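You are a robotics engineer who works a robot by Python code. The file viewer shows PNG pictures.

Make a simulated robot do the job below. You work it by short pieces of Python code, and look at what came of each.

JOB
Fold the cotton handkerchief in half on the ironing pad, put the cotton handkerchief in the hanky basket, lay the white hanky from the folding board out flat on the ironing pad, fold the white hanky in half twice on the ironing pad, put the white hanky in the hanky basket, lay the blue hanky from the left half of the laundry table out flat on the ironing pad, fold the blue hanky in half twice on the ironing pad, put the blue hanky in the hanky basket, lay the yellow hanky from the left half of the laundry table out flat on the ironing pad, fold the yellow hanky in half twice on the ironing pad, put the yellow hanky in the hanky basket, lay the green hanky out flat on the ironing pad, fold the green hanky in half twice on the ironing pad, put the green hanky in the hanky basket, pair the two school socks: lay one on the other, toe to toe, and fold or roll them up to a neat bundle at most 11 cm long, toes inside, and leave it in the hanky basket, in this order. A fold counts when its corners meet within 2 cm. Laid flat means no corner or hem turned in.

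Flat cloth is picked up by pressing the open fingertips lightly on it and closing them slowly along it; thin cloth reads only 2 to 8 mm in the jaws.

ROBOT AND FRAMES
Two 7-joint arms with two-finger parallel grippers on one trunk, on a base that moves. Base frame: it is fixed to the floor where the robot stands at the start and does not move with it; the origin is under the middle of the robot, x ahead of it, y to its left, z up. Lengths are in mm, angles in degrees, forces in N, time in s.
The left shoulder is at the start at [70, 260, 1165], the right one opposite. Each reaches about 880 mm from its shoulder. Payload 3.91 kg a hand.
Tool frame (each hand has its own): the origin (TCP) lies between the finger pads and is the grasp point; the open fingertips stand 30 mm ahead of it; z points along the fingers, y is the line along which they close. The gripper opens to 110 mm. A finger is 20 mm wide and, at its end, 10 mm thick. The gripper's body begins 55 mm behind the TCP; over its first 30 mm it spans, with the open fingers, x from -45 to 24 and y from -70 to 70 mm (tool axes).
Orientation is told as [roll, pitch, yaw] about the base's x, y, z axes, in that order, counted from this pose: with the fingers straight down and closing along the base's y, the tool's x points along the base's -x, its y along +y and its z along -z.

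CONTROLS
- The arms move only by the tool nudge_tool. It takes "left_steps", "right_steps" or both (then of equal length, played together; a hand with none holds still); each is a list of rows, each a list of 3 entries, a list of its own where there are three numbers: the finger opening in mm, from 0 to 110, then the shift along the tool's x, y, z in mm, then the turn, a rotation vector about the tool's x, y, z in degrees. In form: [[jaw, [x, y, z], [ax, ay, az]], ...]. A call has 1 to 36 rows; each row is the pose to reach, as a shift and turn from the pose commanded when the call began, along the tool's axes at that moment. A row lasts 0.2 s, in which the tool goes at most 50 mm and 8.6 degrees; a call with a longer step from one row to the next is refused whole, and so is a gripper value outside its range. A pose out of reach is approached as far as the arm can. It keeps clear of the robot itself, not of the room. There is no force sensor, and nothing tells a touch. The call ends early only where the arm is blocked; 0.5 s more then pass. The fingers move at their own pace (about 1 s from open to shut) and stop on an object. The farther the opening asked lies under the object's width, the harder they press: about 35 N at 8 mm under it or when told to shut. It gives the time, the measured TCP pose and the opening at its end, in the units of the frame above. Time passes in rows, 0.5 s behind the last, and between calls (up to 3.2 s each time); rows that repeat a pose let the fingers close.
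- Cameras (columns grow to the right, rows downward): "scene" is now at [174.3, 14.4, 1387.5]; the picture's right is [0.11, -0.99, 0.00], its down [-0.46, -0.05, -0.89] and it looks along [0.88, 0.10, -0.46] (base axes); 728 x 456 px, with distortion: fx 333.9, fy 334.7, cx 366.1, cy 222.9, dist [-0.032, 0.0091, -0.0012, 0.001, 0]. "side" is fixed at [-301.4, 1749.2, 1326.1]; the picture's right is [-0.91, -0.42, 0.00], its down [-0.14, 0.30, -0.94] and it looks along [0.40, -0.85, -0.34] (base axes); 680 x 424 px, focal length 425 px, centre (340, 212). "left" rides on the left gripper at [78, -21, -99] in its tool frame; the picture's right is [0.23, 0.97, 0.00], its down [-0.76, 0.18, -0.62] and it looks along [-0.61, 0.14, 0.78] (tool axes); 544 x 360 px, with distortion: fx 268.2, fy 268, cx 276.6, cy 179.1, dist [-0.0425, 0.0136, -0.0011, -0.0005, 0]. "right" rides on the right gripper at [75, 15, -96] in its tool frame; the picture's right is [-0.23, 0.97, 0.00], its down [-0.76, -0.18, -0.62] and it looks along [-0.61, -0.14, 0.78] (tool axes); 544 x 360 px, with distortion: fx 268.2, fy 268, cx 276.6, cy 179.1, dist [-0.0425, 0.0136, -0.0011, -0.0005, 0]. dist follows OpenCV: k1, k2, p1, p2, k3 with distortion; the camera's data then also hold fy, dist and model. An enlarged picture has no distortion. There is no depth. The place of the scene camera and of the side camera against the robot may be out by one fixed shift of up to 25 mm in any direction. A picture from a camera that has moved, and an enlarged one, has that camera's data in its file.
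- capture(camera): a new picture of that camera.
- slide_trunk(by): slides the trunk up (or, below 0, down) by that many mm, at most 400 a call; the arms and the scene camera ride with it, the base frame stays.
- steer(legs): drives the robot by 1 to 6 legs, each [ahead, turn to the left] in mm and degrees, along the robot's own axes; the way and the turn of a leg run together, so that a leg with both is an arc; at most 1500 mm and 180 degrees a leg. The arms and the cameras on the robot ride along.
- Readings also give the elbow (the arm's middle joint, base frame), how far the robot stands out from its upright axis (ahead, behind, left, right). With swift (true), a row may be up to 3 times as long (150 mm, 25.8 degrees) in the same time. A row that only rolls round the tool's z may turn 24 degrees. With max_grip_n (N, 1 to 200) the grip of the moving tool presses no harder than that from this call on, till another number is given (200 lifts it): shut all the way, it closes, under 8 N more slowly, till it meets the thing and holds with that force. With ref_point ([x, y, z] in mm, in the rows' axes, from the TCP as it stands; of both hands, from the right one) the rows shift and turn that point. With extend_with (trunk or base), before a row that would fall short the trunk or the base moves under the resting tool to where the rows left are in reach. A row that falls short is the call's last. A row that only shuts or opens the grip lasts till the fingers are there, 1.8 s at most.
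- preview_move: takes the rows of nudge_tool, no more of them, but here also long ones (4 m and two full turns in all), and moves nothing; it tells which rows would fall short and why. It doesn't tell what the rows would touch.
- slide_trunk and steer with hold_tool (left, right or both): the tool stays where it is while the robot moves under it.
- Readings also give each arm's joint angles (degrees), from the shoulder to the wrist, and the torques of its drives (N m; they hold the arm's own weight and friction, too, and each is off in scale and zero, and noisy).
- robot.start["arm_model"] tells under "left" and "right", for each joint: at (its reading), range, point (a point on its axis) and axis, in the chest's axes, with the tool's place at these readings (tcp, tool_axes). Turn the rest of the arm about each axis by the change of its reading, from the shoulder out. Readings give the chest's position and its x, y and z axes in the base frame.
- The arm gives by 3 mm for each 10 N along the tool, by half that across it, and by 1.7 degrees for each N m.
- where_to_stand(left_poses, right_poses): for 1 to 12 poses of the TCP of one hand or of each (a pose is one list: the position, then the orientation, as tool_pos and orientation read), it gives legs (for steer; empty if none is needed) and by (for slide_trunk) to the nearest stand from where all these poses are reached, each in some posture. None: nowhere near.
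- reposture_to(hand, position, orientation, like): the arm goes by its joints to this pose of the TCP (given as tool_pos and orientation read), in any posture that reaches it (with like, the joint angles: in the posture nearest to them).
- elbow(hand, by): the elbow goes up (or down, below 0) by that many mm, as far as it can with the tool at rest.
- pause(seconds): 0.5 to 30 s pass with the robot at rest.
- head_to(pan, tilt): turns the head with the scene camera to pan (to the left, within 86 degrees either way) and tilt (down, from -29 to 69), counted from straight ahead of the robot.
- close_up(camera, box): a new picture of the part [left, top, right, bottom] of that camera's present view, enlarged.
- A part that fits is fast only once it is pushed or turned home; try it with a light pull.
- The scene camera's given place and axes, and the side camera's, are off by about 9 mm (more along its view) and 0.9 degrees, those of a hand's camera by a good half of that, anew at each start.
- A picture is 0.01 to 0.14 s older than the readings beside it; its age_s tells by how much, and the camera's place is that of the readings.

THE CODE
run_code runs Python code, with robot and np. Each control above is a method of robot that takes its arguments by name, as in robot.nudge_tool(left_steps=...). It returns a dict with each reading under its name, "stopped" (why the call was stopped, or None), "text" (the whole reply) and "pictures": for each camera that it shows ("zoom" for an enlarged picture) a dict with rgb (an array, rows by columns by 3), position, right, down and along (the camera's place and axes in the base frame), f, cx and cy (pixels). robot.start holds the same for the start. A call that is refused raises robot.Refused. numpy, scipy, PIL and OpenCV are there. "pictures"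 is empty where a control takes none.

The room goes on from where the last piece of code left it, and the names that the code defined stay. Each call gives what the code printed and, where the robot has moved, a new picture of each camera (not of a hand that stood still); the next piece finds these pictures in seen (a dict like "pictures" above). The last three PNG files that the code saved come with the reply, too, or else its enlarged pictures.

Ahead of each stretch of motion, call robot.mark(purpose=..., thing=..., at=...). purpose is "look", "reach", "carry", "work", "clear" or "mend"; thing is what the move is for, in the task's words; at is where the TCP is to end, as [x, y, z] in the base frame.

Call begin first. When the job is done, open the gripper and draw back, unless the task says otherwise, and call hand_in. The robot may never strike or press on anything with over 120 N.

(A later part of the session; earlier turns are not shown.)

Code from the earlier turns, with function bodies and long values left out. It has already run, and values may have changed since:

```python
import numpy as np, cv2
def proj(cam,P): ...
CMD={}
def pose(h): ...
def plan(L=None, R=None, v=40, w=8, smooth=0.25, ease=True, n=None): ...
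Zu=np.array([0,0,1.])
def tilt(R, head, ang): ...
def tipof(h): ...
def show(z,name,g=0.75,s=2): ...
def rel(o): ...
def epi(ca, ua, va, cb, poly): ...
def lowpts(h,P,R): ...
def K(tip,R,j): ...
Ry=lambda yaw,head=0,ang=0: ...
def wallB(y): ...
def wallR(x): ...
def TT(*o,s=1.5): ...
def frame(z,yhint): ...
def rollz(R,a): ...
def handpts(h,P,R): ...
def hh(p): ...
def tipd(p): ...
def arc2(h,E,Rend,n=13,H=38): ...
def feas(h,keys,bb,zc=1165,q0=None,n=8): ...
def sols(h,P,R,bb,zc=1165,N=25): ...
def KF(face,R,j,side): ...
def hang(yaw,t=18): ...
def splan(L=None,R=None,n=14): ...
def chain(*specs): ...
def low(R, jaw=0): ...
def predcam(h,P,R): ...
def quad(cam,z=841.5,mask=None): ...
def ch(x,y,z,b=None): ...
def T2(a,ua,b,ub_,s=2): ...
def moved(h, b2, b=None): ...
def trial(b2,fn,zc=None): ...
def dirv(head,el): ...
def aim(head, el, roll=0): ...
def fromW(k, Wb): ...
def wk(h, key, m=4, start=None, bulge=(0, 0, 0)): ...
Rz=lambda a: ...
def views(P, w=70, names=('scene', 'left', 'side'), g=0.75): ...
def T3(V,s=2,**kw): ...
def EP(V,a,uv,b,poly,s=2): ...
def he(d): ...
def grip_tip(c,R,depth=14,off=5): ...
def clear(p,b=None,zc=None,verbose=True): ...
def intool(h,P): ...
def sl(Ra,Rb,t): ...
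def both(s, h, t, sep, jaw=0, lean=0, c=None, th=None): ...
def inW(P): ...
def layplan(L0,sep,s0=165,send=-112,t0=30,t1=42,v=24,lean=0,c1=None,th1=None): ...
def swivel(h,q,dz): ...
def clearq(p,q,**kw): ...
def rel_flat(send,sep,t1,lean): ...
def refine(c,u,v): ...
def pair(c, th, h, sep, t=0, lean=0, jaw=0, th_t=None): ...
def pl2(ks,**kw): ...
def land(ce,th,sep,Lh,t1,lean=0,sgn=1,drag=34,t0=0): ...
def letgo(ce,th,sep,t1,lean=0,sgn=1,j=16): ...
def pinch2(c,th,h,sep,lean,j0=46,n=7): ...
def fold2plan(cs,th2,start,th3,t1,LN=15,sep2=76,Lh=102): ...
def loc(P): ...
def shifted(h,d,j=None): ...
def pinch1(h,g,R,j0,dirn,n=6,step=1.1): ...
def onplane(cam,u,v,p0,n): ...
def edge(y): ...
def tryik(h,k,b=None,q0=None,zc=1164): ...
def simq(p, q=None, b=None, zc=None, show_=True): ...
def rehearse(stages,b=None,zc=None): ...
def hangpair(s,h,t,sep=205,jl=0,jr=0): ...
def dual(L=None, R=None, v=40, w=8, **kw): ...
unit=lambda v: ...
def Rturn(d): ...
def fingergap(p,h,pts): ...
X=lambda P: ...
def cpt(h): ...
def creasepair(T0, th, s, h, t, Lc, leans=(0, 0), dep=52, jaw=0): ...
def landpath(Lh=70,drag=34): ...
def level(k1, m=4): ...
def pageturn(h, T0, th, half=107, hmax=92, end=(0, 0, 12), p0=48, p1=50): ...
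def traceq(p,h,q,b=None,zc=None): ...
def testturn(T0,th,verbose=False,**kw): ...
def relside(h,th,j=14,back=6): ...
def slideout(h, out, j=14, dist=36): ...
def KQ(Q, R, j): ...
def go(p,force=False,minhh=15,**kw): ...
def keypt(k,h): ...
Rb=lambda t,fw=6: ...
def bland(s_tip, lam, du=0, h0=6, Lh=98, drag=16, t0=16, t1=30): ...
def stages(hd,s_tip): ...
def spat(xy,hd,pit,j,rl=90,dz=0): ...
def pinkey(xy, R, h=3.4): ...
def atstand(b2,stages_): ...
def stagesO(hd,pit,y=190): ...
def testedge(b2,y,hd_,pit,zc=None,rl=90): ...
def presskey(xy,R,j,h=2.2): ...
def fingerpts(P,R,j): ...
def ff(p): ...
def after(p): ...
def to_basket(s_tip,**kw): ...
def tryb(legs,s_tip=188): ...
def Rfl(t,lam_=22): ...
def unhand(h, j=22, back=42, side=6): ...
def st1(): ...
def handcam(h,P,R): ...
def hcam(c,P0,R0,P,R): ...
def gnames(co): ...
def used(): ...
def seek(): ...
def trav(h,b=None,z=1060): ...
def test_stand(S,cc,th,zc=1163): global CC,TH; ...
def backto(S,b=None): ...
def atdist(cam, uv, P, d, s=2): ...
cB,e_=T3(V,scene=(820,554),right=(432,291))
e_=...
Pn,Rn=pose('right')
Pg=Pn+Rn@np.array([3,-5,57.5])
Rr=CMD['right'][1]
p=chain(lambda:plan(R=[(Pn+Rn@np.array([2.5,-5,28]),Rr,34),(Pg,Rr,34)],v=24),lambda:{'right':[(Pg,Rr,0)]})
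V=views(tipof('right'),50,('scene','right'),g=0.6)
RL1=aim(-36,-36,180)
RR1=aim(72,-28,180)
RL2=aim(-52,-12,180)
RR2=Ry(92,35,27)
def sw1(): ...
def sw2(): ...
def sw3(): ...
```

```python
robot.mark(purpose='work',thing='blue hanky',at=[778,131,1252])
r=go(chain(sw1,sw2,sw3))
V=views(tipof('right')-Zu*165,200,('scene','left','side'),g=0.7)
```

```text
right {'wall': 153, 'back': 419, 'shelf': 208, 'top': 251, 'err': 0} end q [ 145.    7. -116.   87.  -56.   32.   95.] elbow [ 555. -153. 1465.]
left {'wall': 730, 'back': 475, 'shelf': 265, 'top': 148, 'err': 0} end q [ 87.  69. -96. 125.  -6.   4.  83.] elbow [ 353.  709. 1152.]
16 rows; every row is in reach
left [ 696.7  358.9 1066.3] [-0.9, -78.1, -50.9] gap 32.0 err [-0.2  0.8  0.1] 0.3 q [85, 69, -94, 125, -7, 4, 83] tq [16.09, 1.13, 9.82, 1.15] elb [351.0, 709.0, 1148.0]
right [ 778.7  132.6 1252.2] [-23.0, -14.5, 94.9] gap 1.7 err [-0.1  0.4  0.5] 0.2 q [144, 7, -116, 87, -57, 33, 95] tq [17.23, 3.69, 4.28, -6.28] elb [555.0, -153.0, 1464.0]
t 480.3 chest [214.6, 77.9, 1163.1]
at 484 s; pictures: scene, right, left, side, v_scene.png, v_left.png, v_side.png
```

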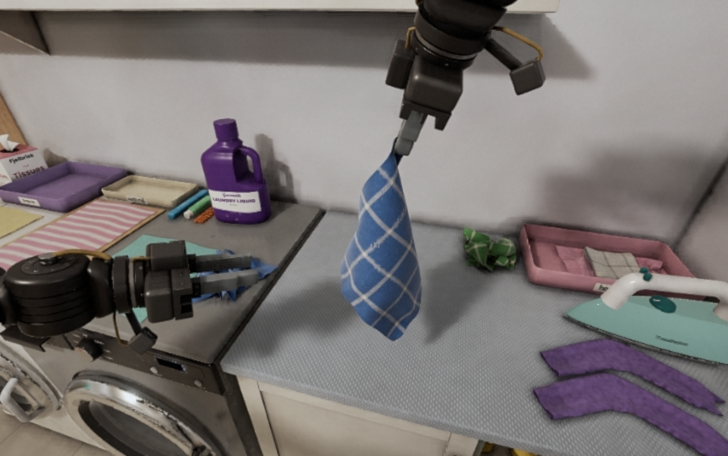

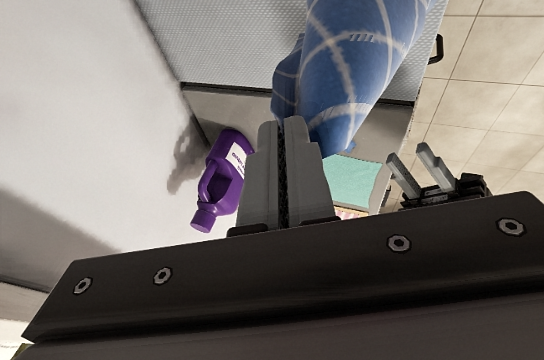

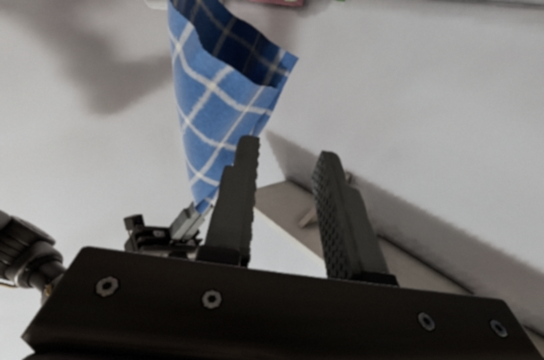

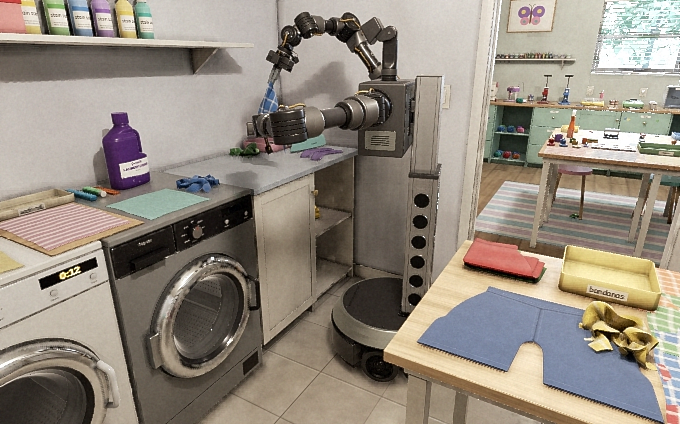

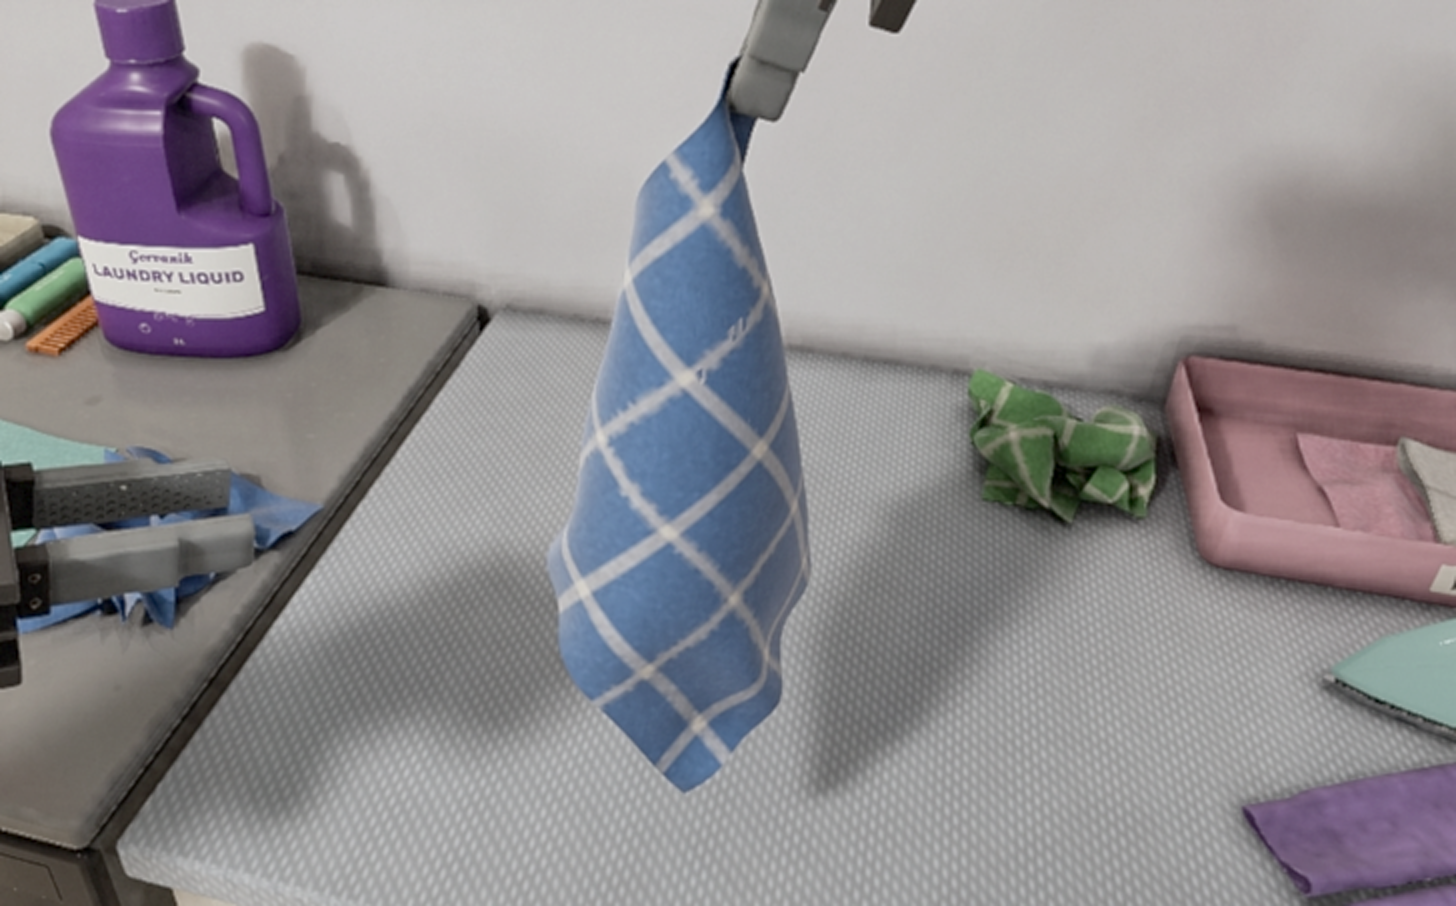

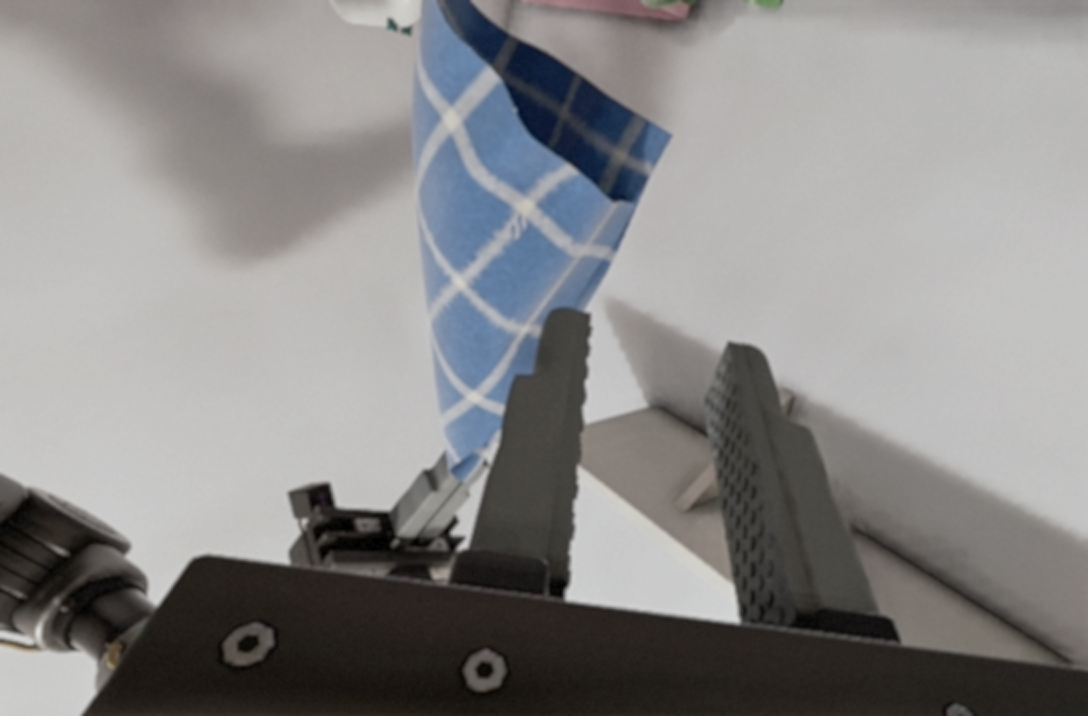

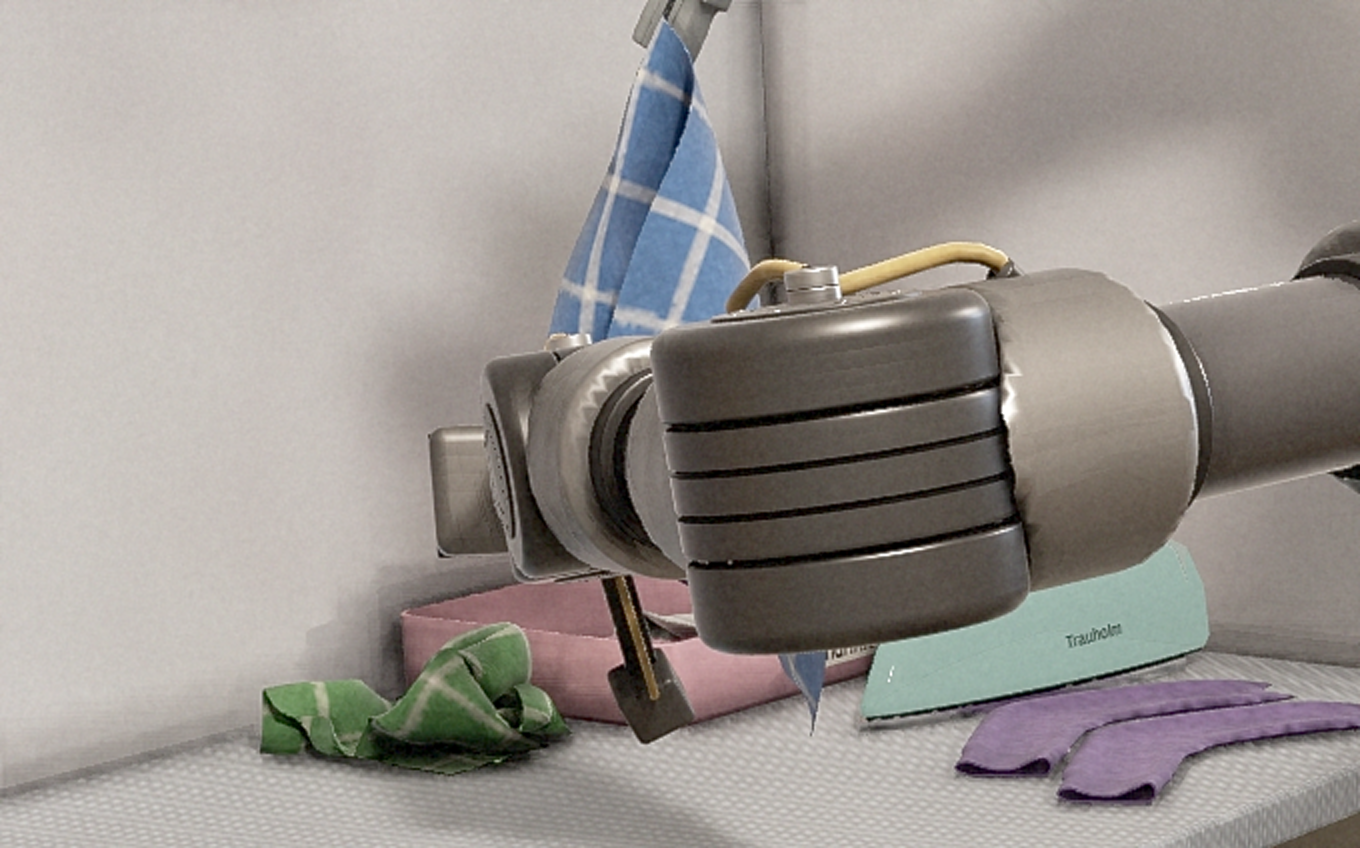

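```python
print(T3(V,scene=(549,570),left=(632,203)))
V2=views(np.array([830,190,1010.]),75,('scene','left','right'),g=0.7)
```

```text
(array([ 770. ,  230.2, 1023.5]), [25.3, 25.3])
at 486 s; pictures: v_scene.png, v_left.png, v_right.png
```

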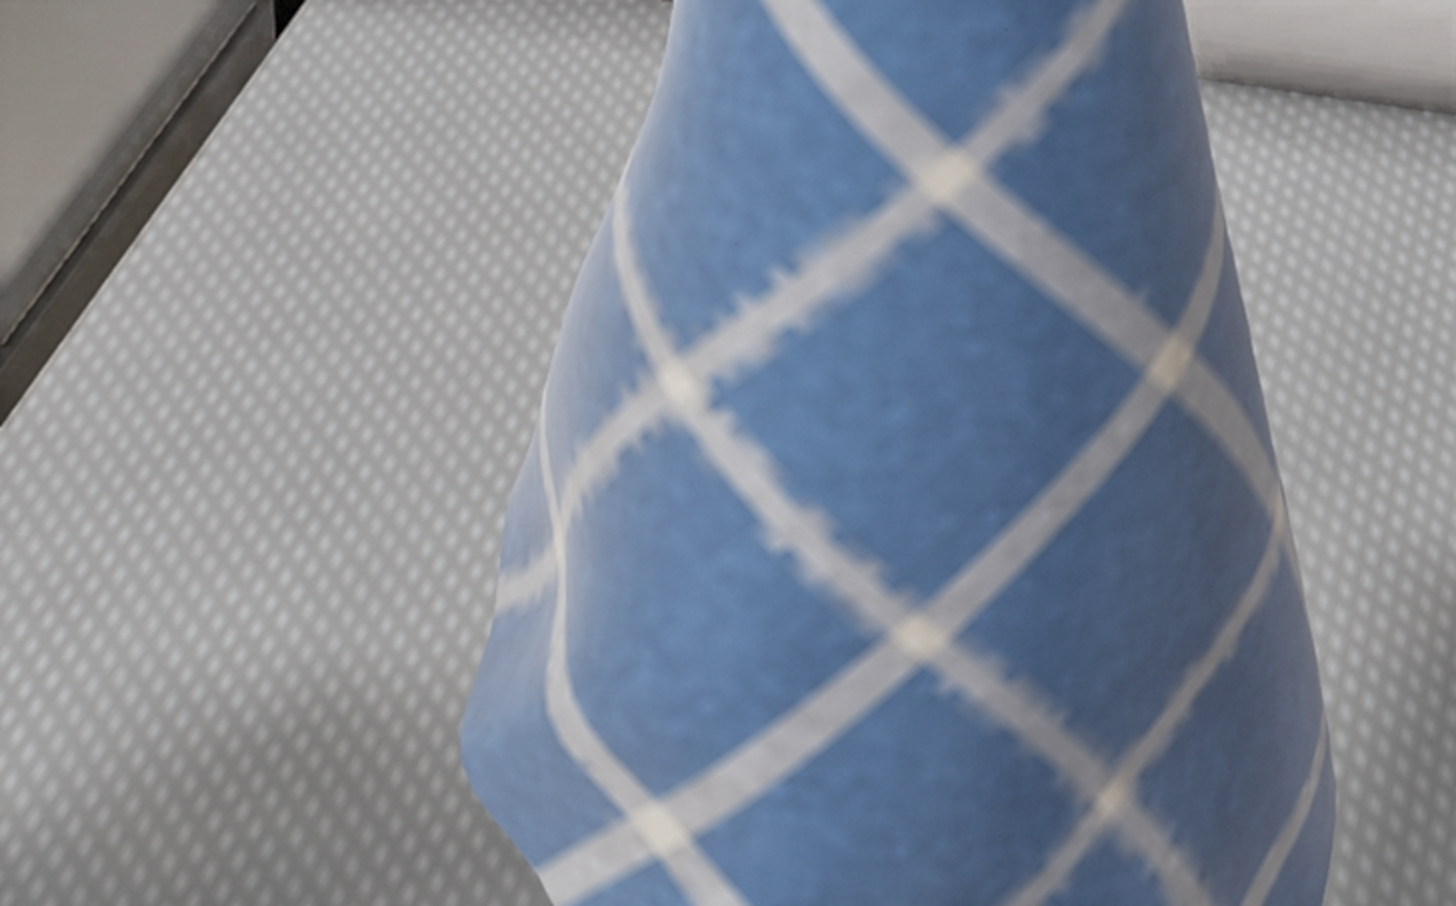

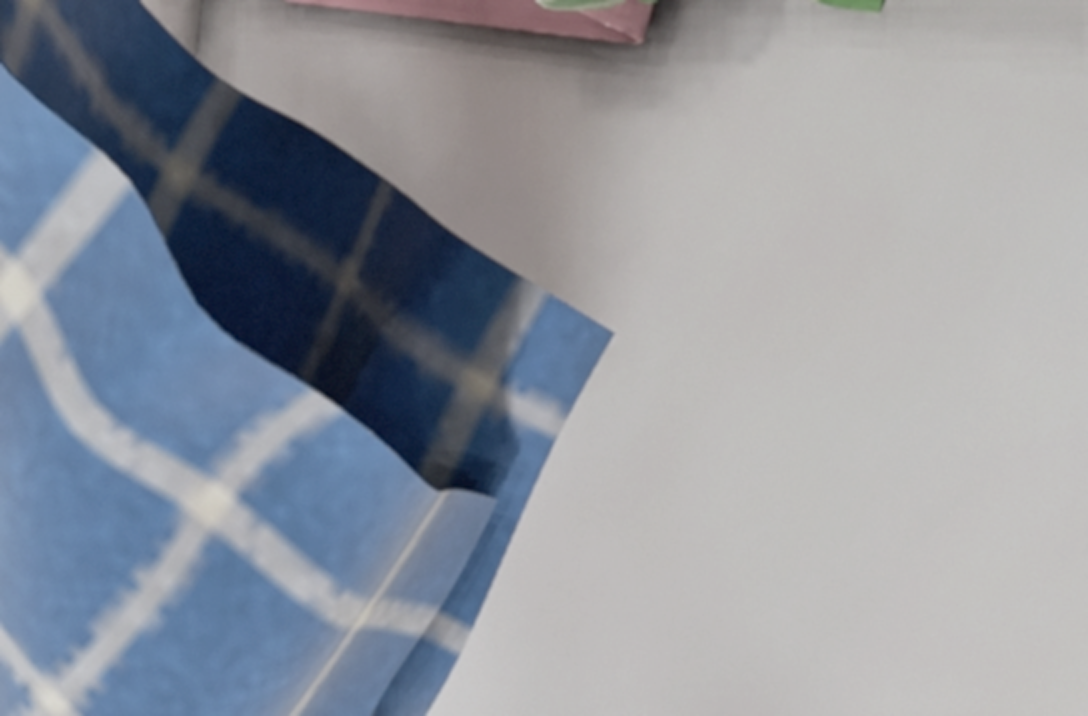

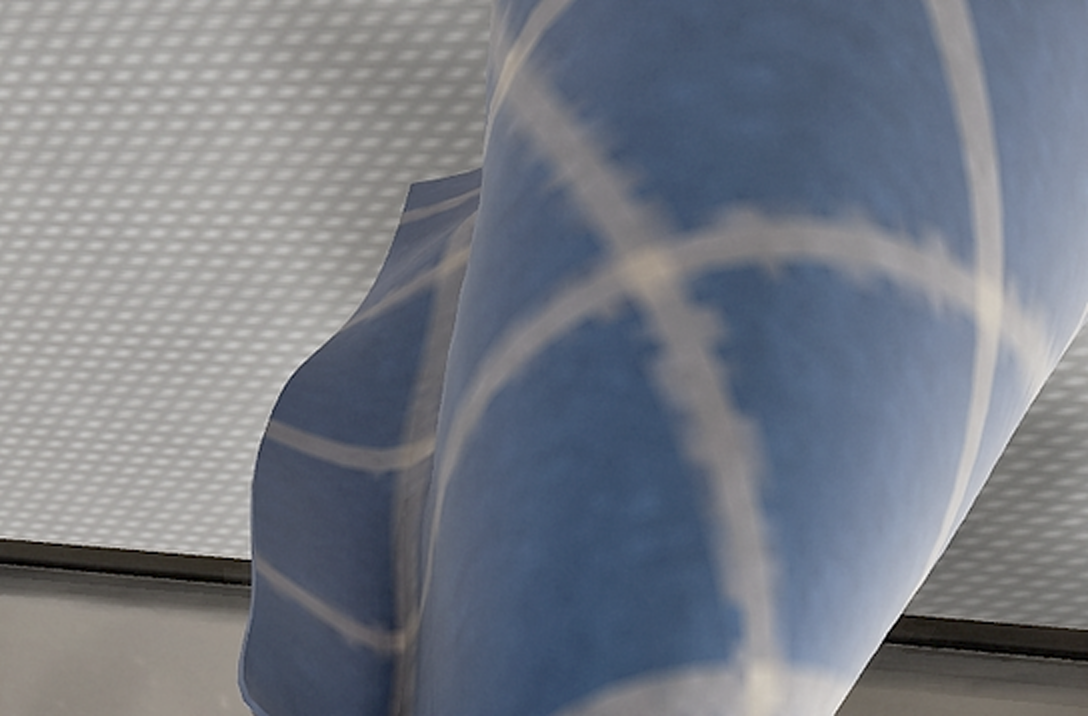

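```python
print('D',T3(V2,left=(612,333),right=(412,183)))
V3=views(tipof('right')-Zu*45,70,('scene','left','side'),g=0.7)
```

```text
D (array([ 853.4,  188.1, 1014.9]), [0.5, 0.5])
at 486 s; pictures: v_scene.png, v_left.png, v_side.png
```

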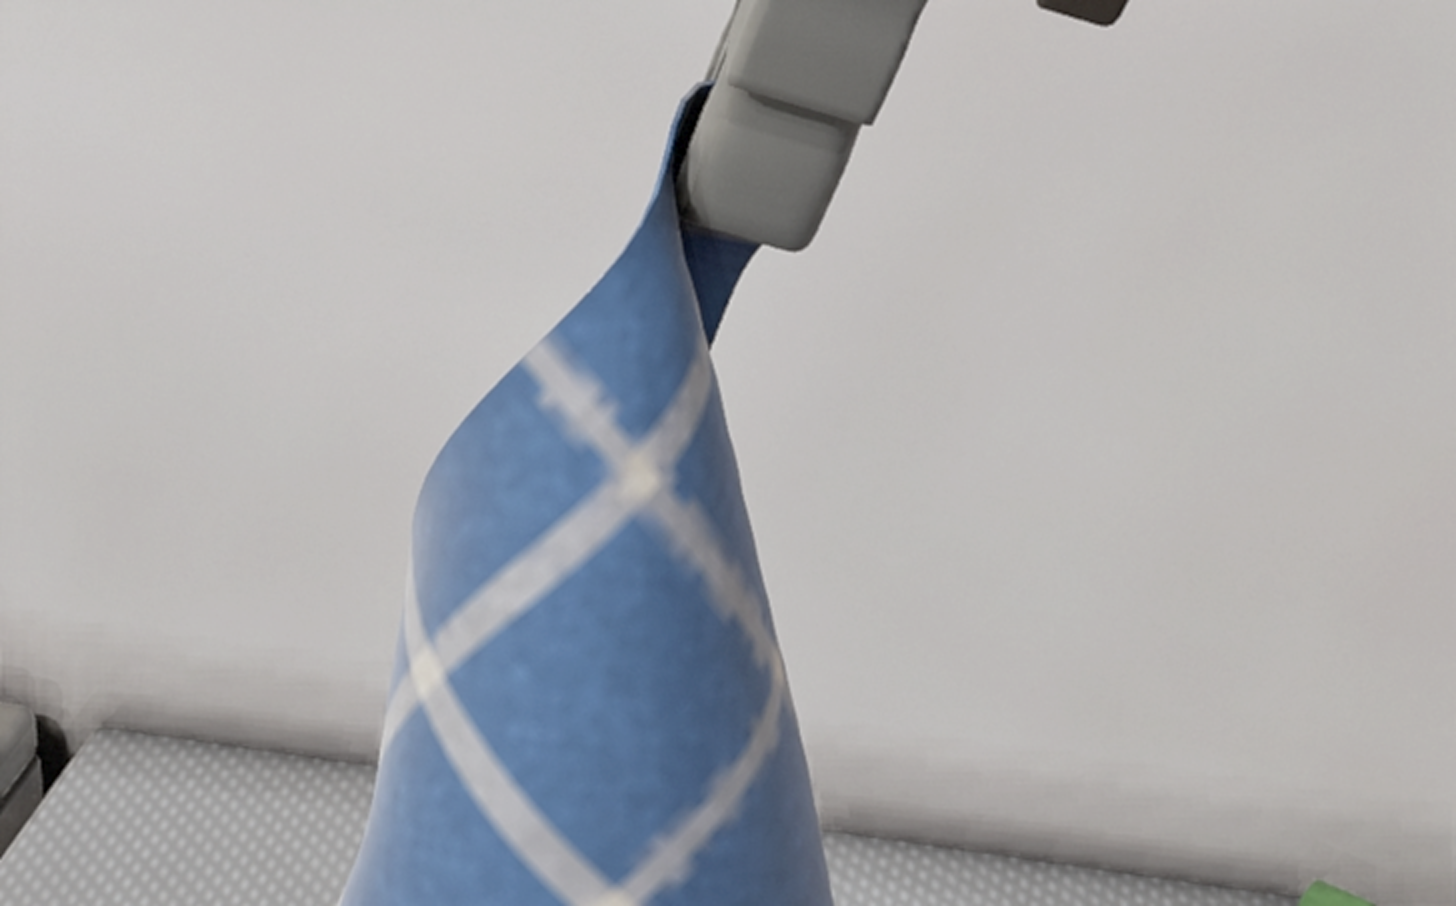

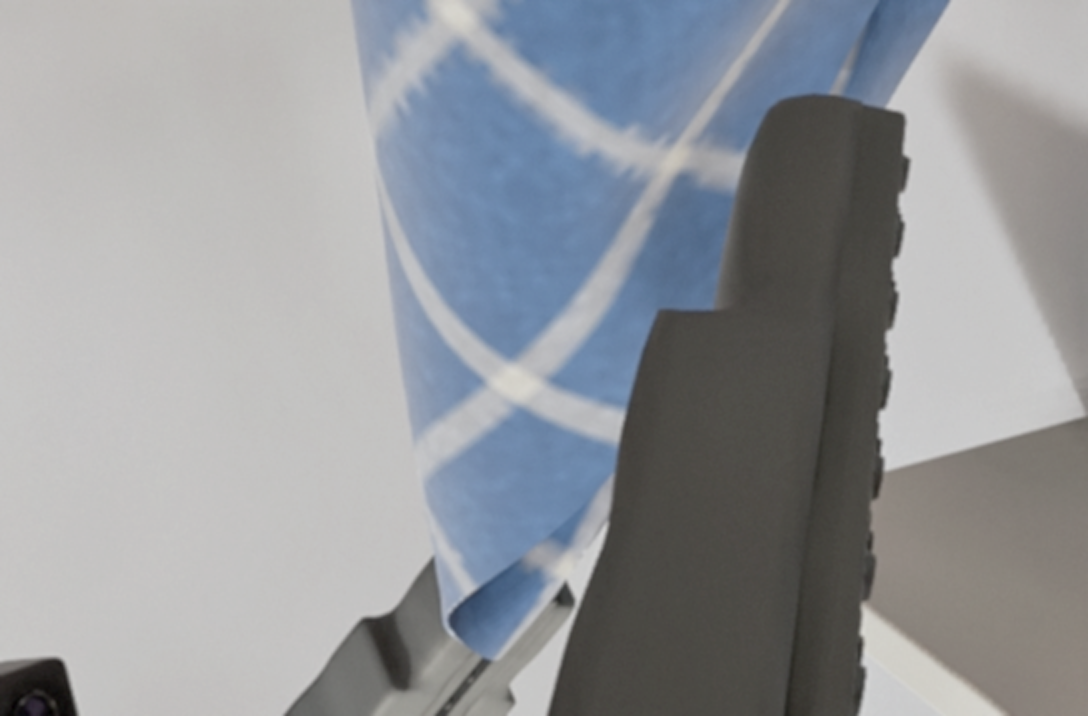

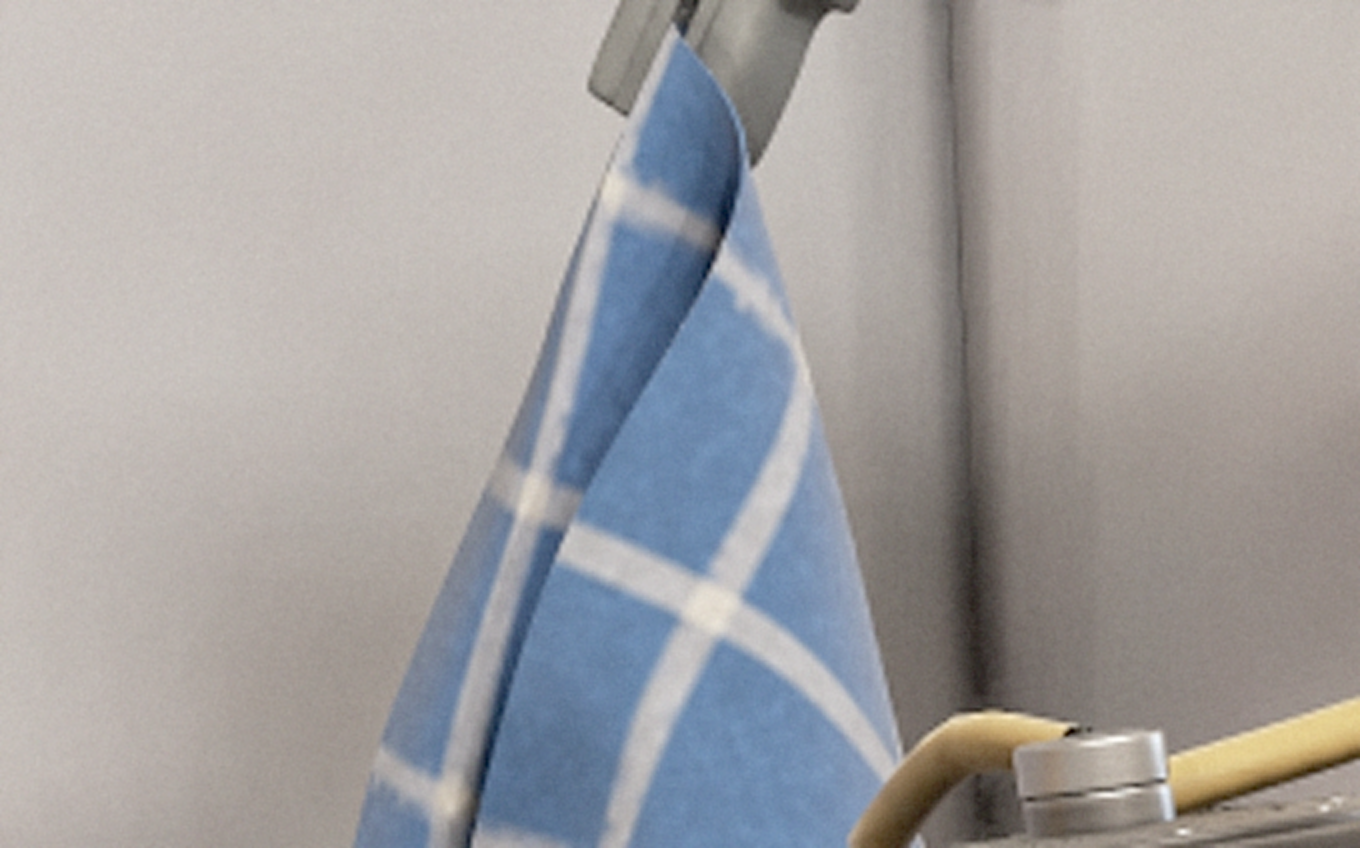

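```python
x2,e_=T3(V2,left=(213,503),scene=(560,540));print('cross 75',x2,e_)
x3,e_=T3(V2,left=(15,285),scene=(658,826));print('cross 125',x3,e_)
print(atdist(V2['left'],(365,615),x2,50))
x1=atdist(V2['left'],(365,615),x2,49)[1]
for nm,uv,d_ in[('hem25',(440,490),24),('A',(496,496),33),('hemv',(428,622),23)]: print(nm,atdist(V2['left'],uv,x1,d_))
print(tipof('right'),V2['left']['position'])
```

```text
cross 75 [ 754.1  203.7 1052.4] [1.1, 1.1]
cross 125 [ 726.2  184.2 1027.1] [1.0, 1.0]
(array([ 751.3,  253.4, 1056.9]), array([ 798.5,  194.4, 1073.5]), np.float64(31.7))
hem25 (array([ 807. ,  198.9, 1047.7]), array([ 807. ,  198.9, 1047.7]), np.float64(27.4))
A (array([ 814.6,  206.2, 1046.2]), array([ 814.6,  206.2, 1046.2]), np.float64(33.6))
hemv (array([ 794.6,  217.5, 1067.7]), array([ 819.6,  188.8, 1075.9]), np.float64(12.3))
[ 790.  140. 1225.] [ 614.32291922  424.84375102 1008.49435121]
at 486 s; pictures: none, as the robot has not moved
```

```python
RR3=tilt(Ry(190),20,28)
p=plan(R=[K((805,150,1225),sl(CMD['right'][1],RR3,0.5),0),K((812,160,1225),RR3,0)],v=36,w=7.5)
simq(p)
r=go(p)
V=views(tipof('right')-Zu*165,200,('scene','left'),g=0.7)
```

```text
right margin [17, 17, 9, 58, 28, 74, 82] err 0.2
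right {'wall': 288, 'back': 391, 'shelf': 175, 'top': 421, 'err': 0} end q [ 153.   -6. -138.   83.  -35.   40.    6.] elbow [ 503.  -78. 1485.]
15 rows; every row is in reach
left [ 697.1  358.9 1066.2] [-1.1, -78.0, -50.7] gap 32.0 err [ 0.2  0.8 -0. ] 0.3 q [88, 69, -97, 125, -5, 4, 83] tq [16.46, 0.04, 9.4, 0.97] elb [353.0, 709.0, 1154.0]
right [ 799.3  155.7 1251.8] [-5.5, 27.4, -171.4] gap 1.7 err [0.5 0.5 0.3] 0.2 q [148, -3, -127, 80, -50, 37, -2] tq [17.39, 6.43, 2.91, -7.14] elb [530.0, -92.0, 1473.1]
t 489.4 chest [215.0, 78.0, 1164.0]
at 492 s; pictures: scene, right, side, v_scene.png, v_left.png
```

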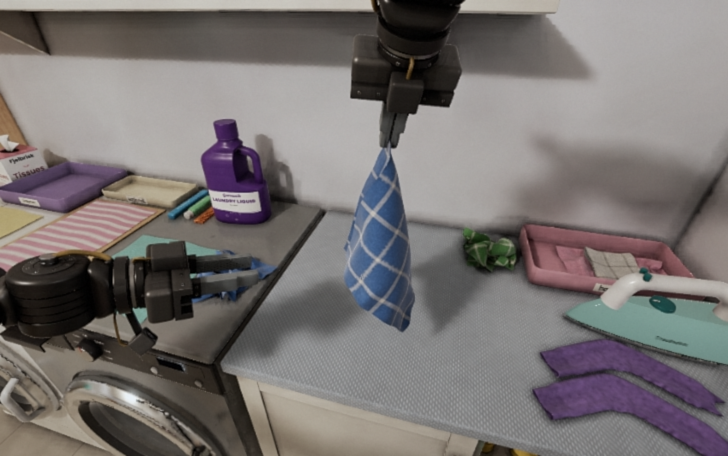

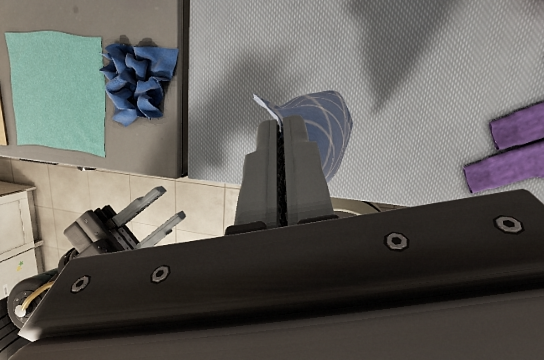

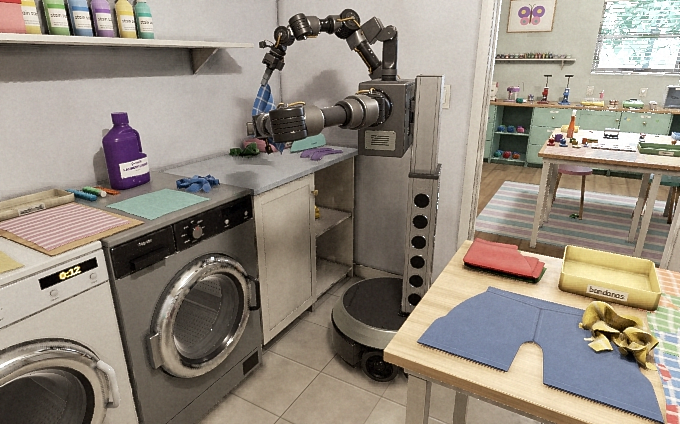

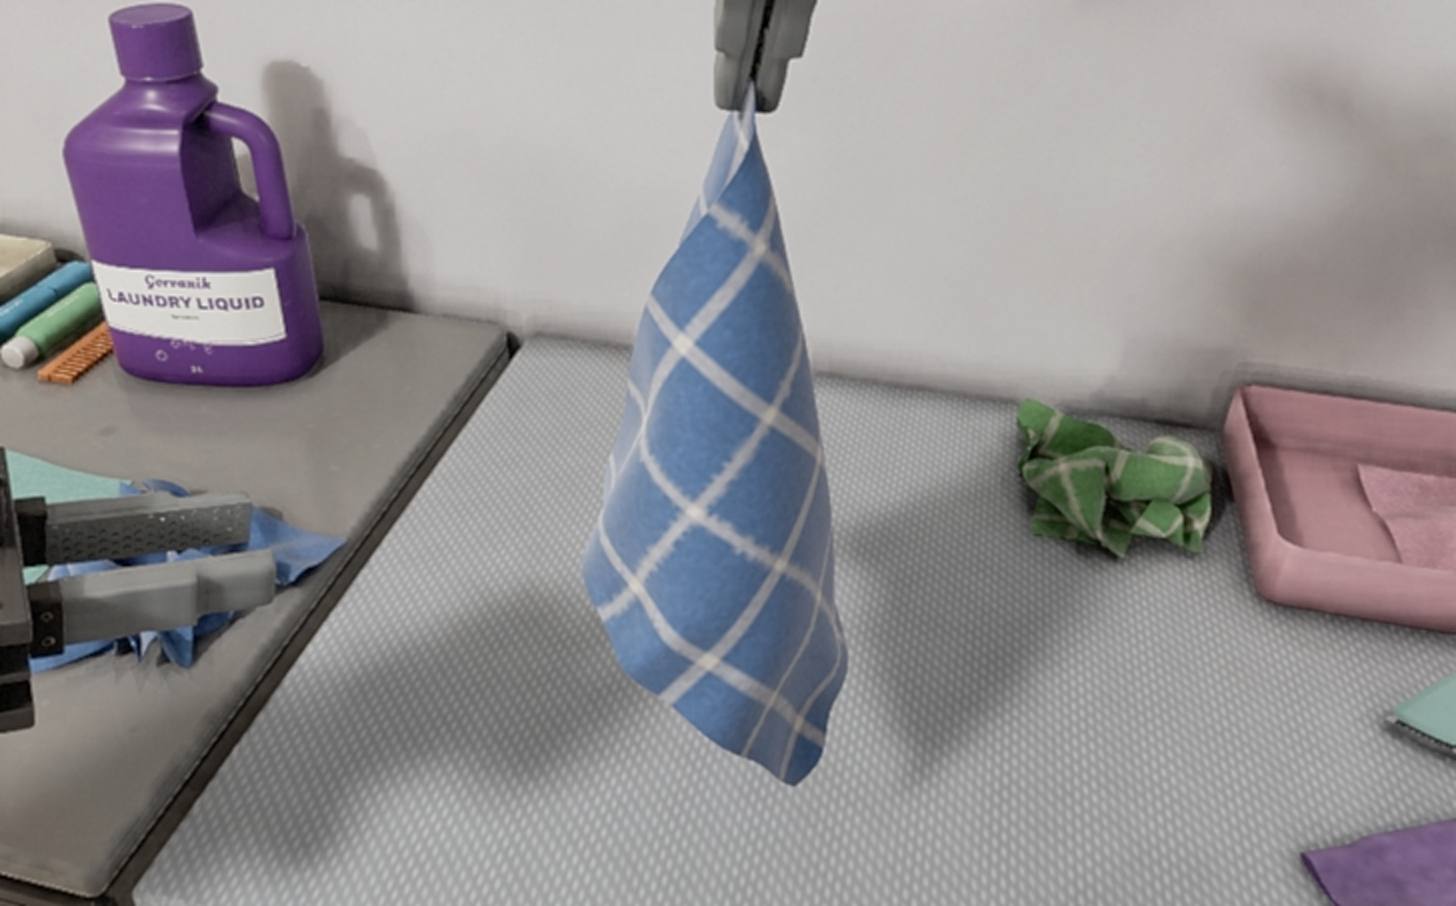

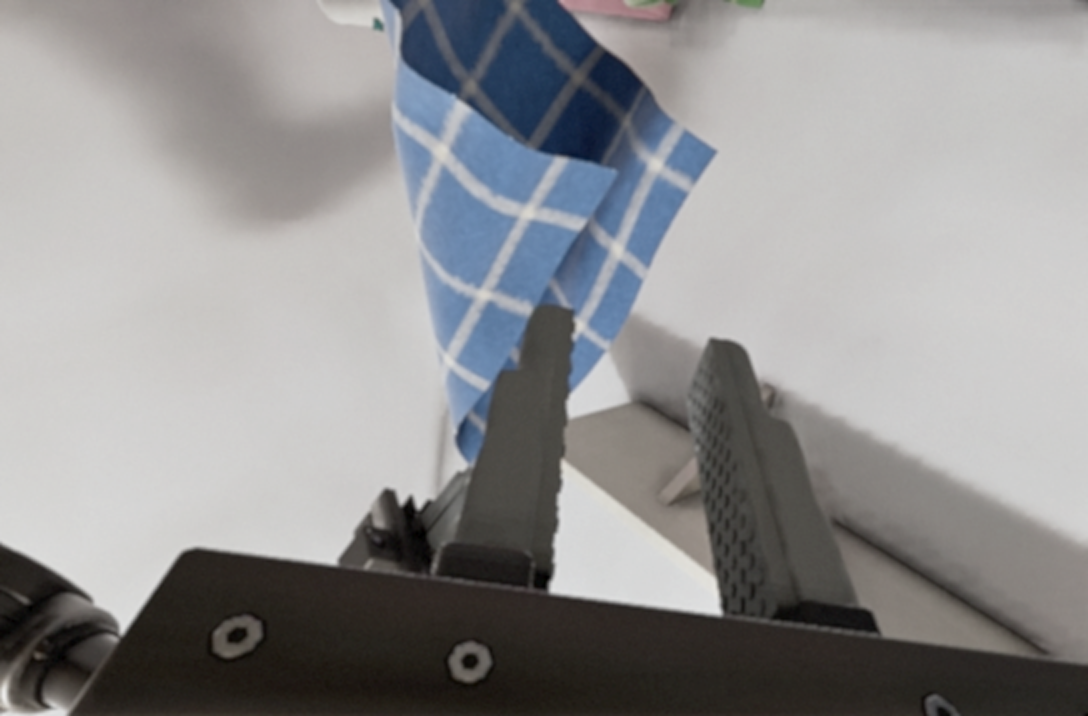

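```python
for nm,a_,b_ in[('x75',(637,586),(442,150)),('hem75',(608,612),(460,100)),('x25',(603,522),(527,210)),('hem25',(587,555),(562,158))]: print(nm,T3(V,scene=a_,left=b_))
V2=views(np.array([810,215,1030.]),60,('scene','left'),g=0.7)
```

```text
x75 (array([ 736.5,  186.7, 1040.2]), [1.5, 1.5])
hem75 (array([ 737.2,  198.7, 1021.2]), [3.3, 3.3])
x25 (array([ 764.3,  208. , 1053.1]), [2.6, 2.6])
hem25 (array([ 770.9,  216.9, 1028.8]), [2.8, 2.8])
at 494 s; pictures: v_scene.png, v_left.png
```

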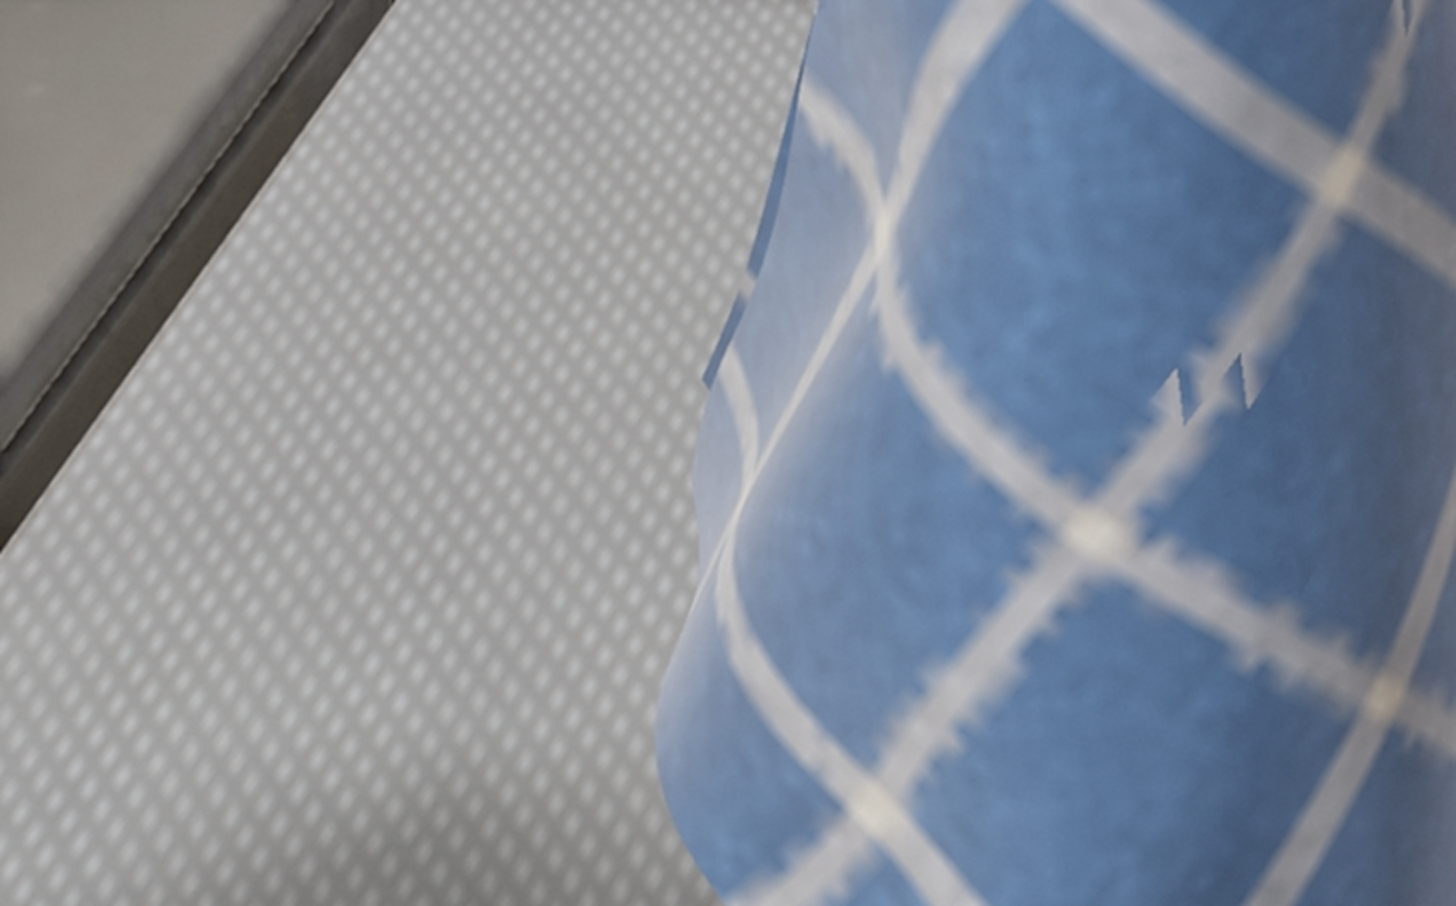

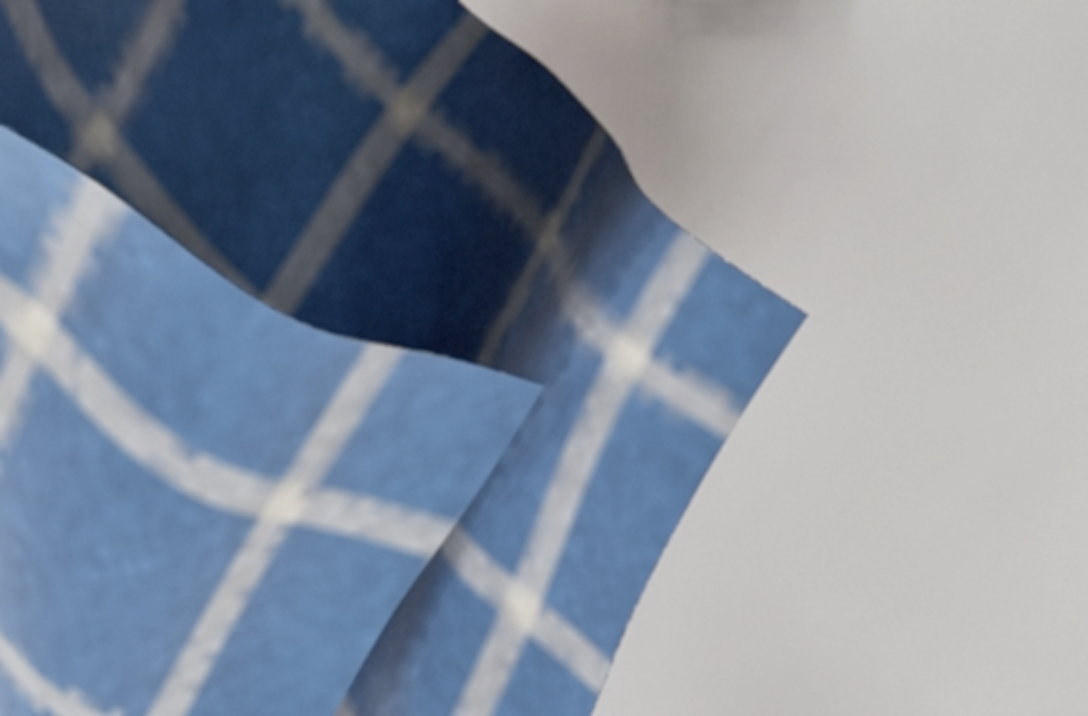

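```python
RR4=tilt(Ry(258),15,26)
p=dual(R=[K((805,150,1225),RR4,0)],L=[K((728,320,1035),aim(-68,-8,180),30)],v=36,w=7.5)
simq(p)
r=go(p)
V=views(tipof('right')-Zu*165,200,('scene','left'),g=0.7)
```

```text
left margin [82, 78, 48, 20, 79, 87, 89] err 0.1
   right margin [15, 15, 6, 61, 35, 71, 111] err 0.2
left {'wall': 873, 'back': 507, 'shelf': 403, 'top': 97, 'err': 0} end q [ 84.  62. -99. 110.  -1.  28.  77.] elbow [ 396.  692. 1137.]
right {'wall': 316, 'back': 393, 'shelf': 177, 'top': 421, 'err': 0} end q [ 155.   -8. -141.   83.  -33.   44.  -61.] elbow [ 492.  -71. 1490.]
11 rows; every row is in reach
left [ 716.8  347.8 1038.7] [0.0, -82.1, -68.0] gap 30.0 err [-0.1  0.3 -0.5] 0.1 q [83, 62, -98, 110, -1, 28, 77] tq [19.02, 1.01, 9.22, 1.75] elb [395.0, 692.0, 1135.0]
right [ 792.4  147.2 1251.7] [23.5, 11.4, -99.7] gap 1.7 err [ 0.1  0.6 -0.3] 0.1 q [148, -4, -127, 80, -54, 39, -73] tq [17.14, 6.7, 2.53, -6.8] elb [527.0, -87.0, 1473.0]
t 496.9 chest [214.6, 78.0, 1162.7]
at 497 s; pictures: scene, right, left, side, v_scene.png, v_left.png
```

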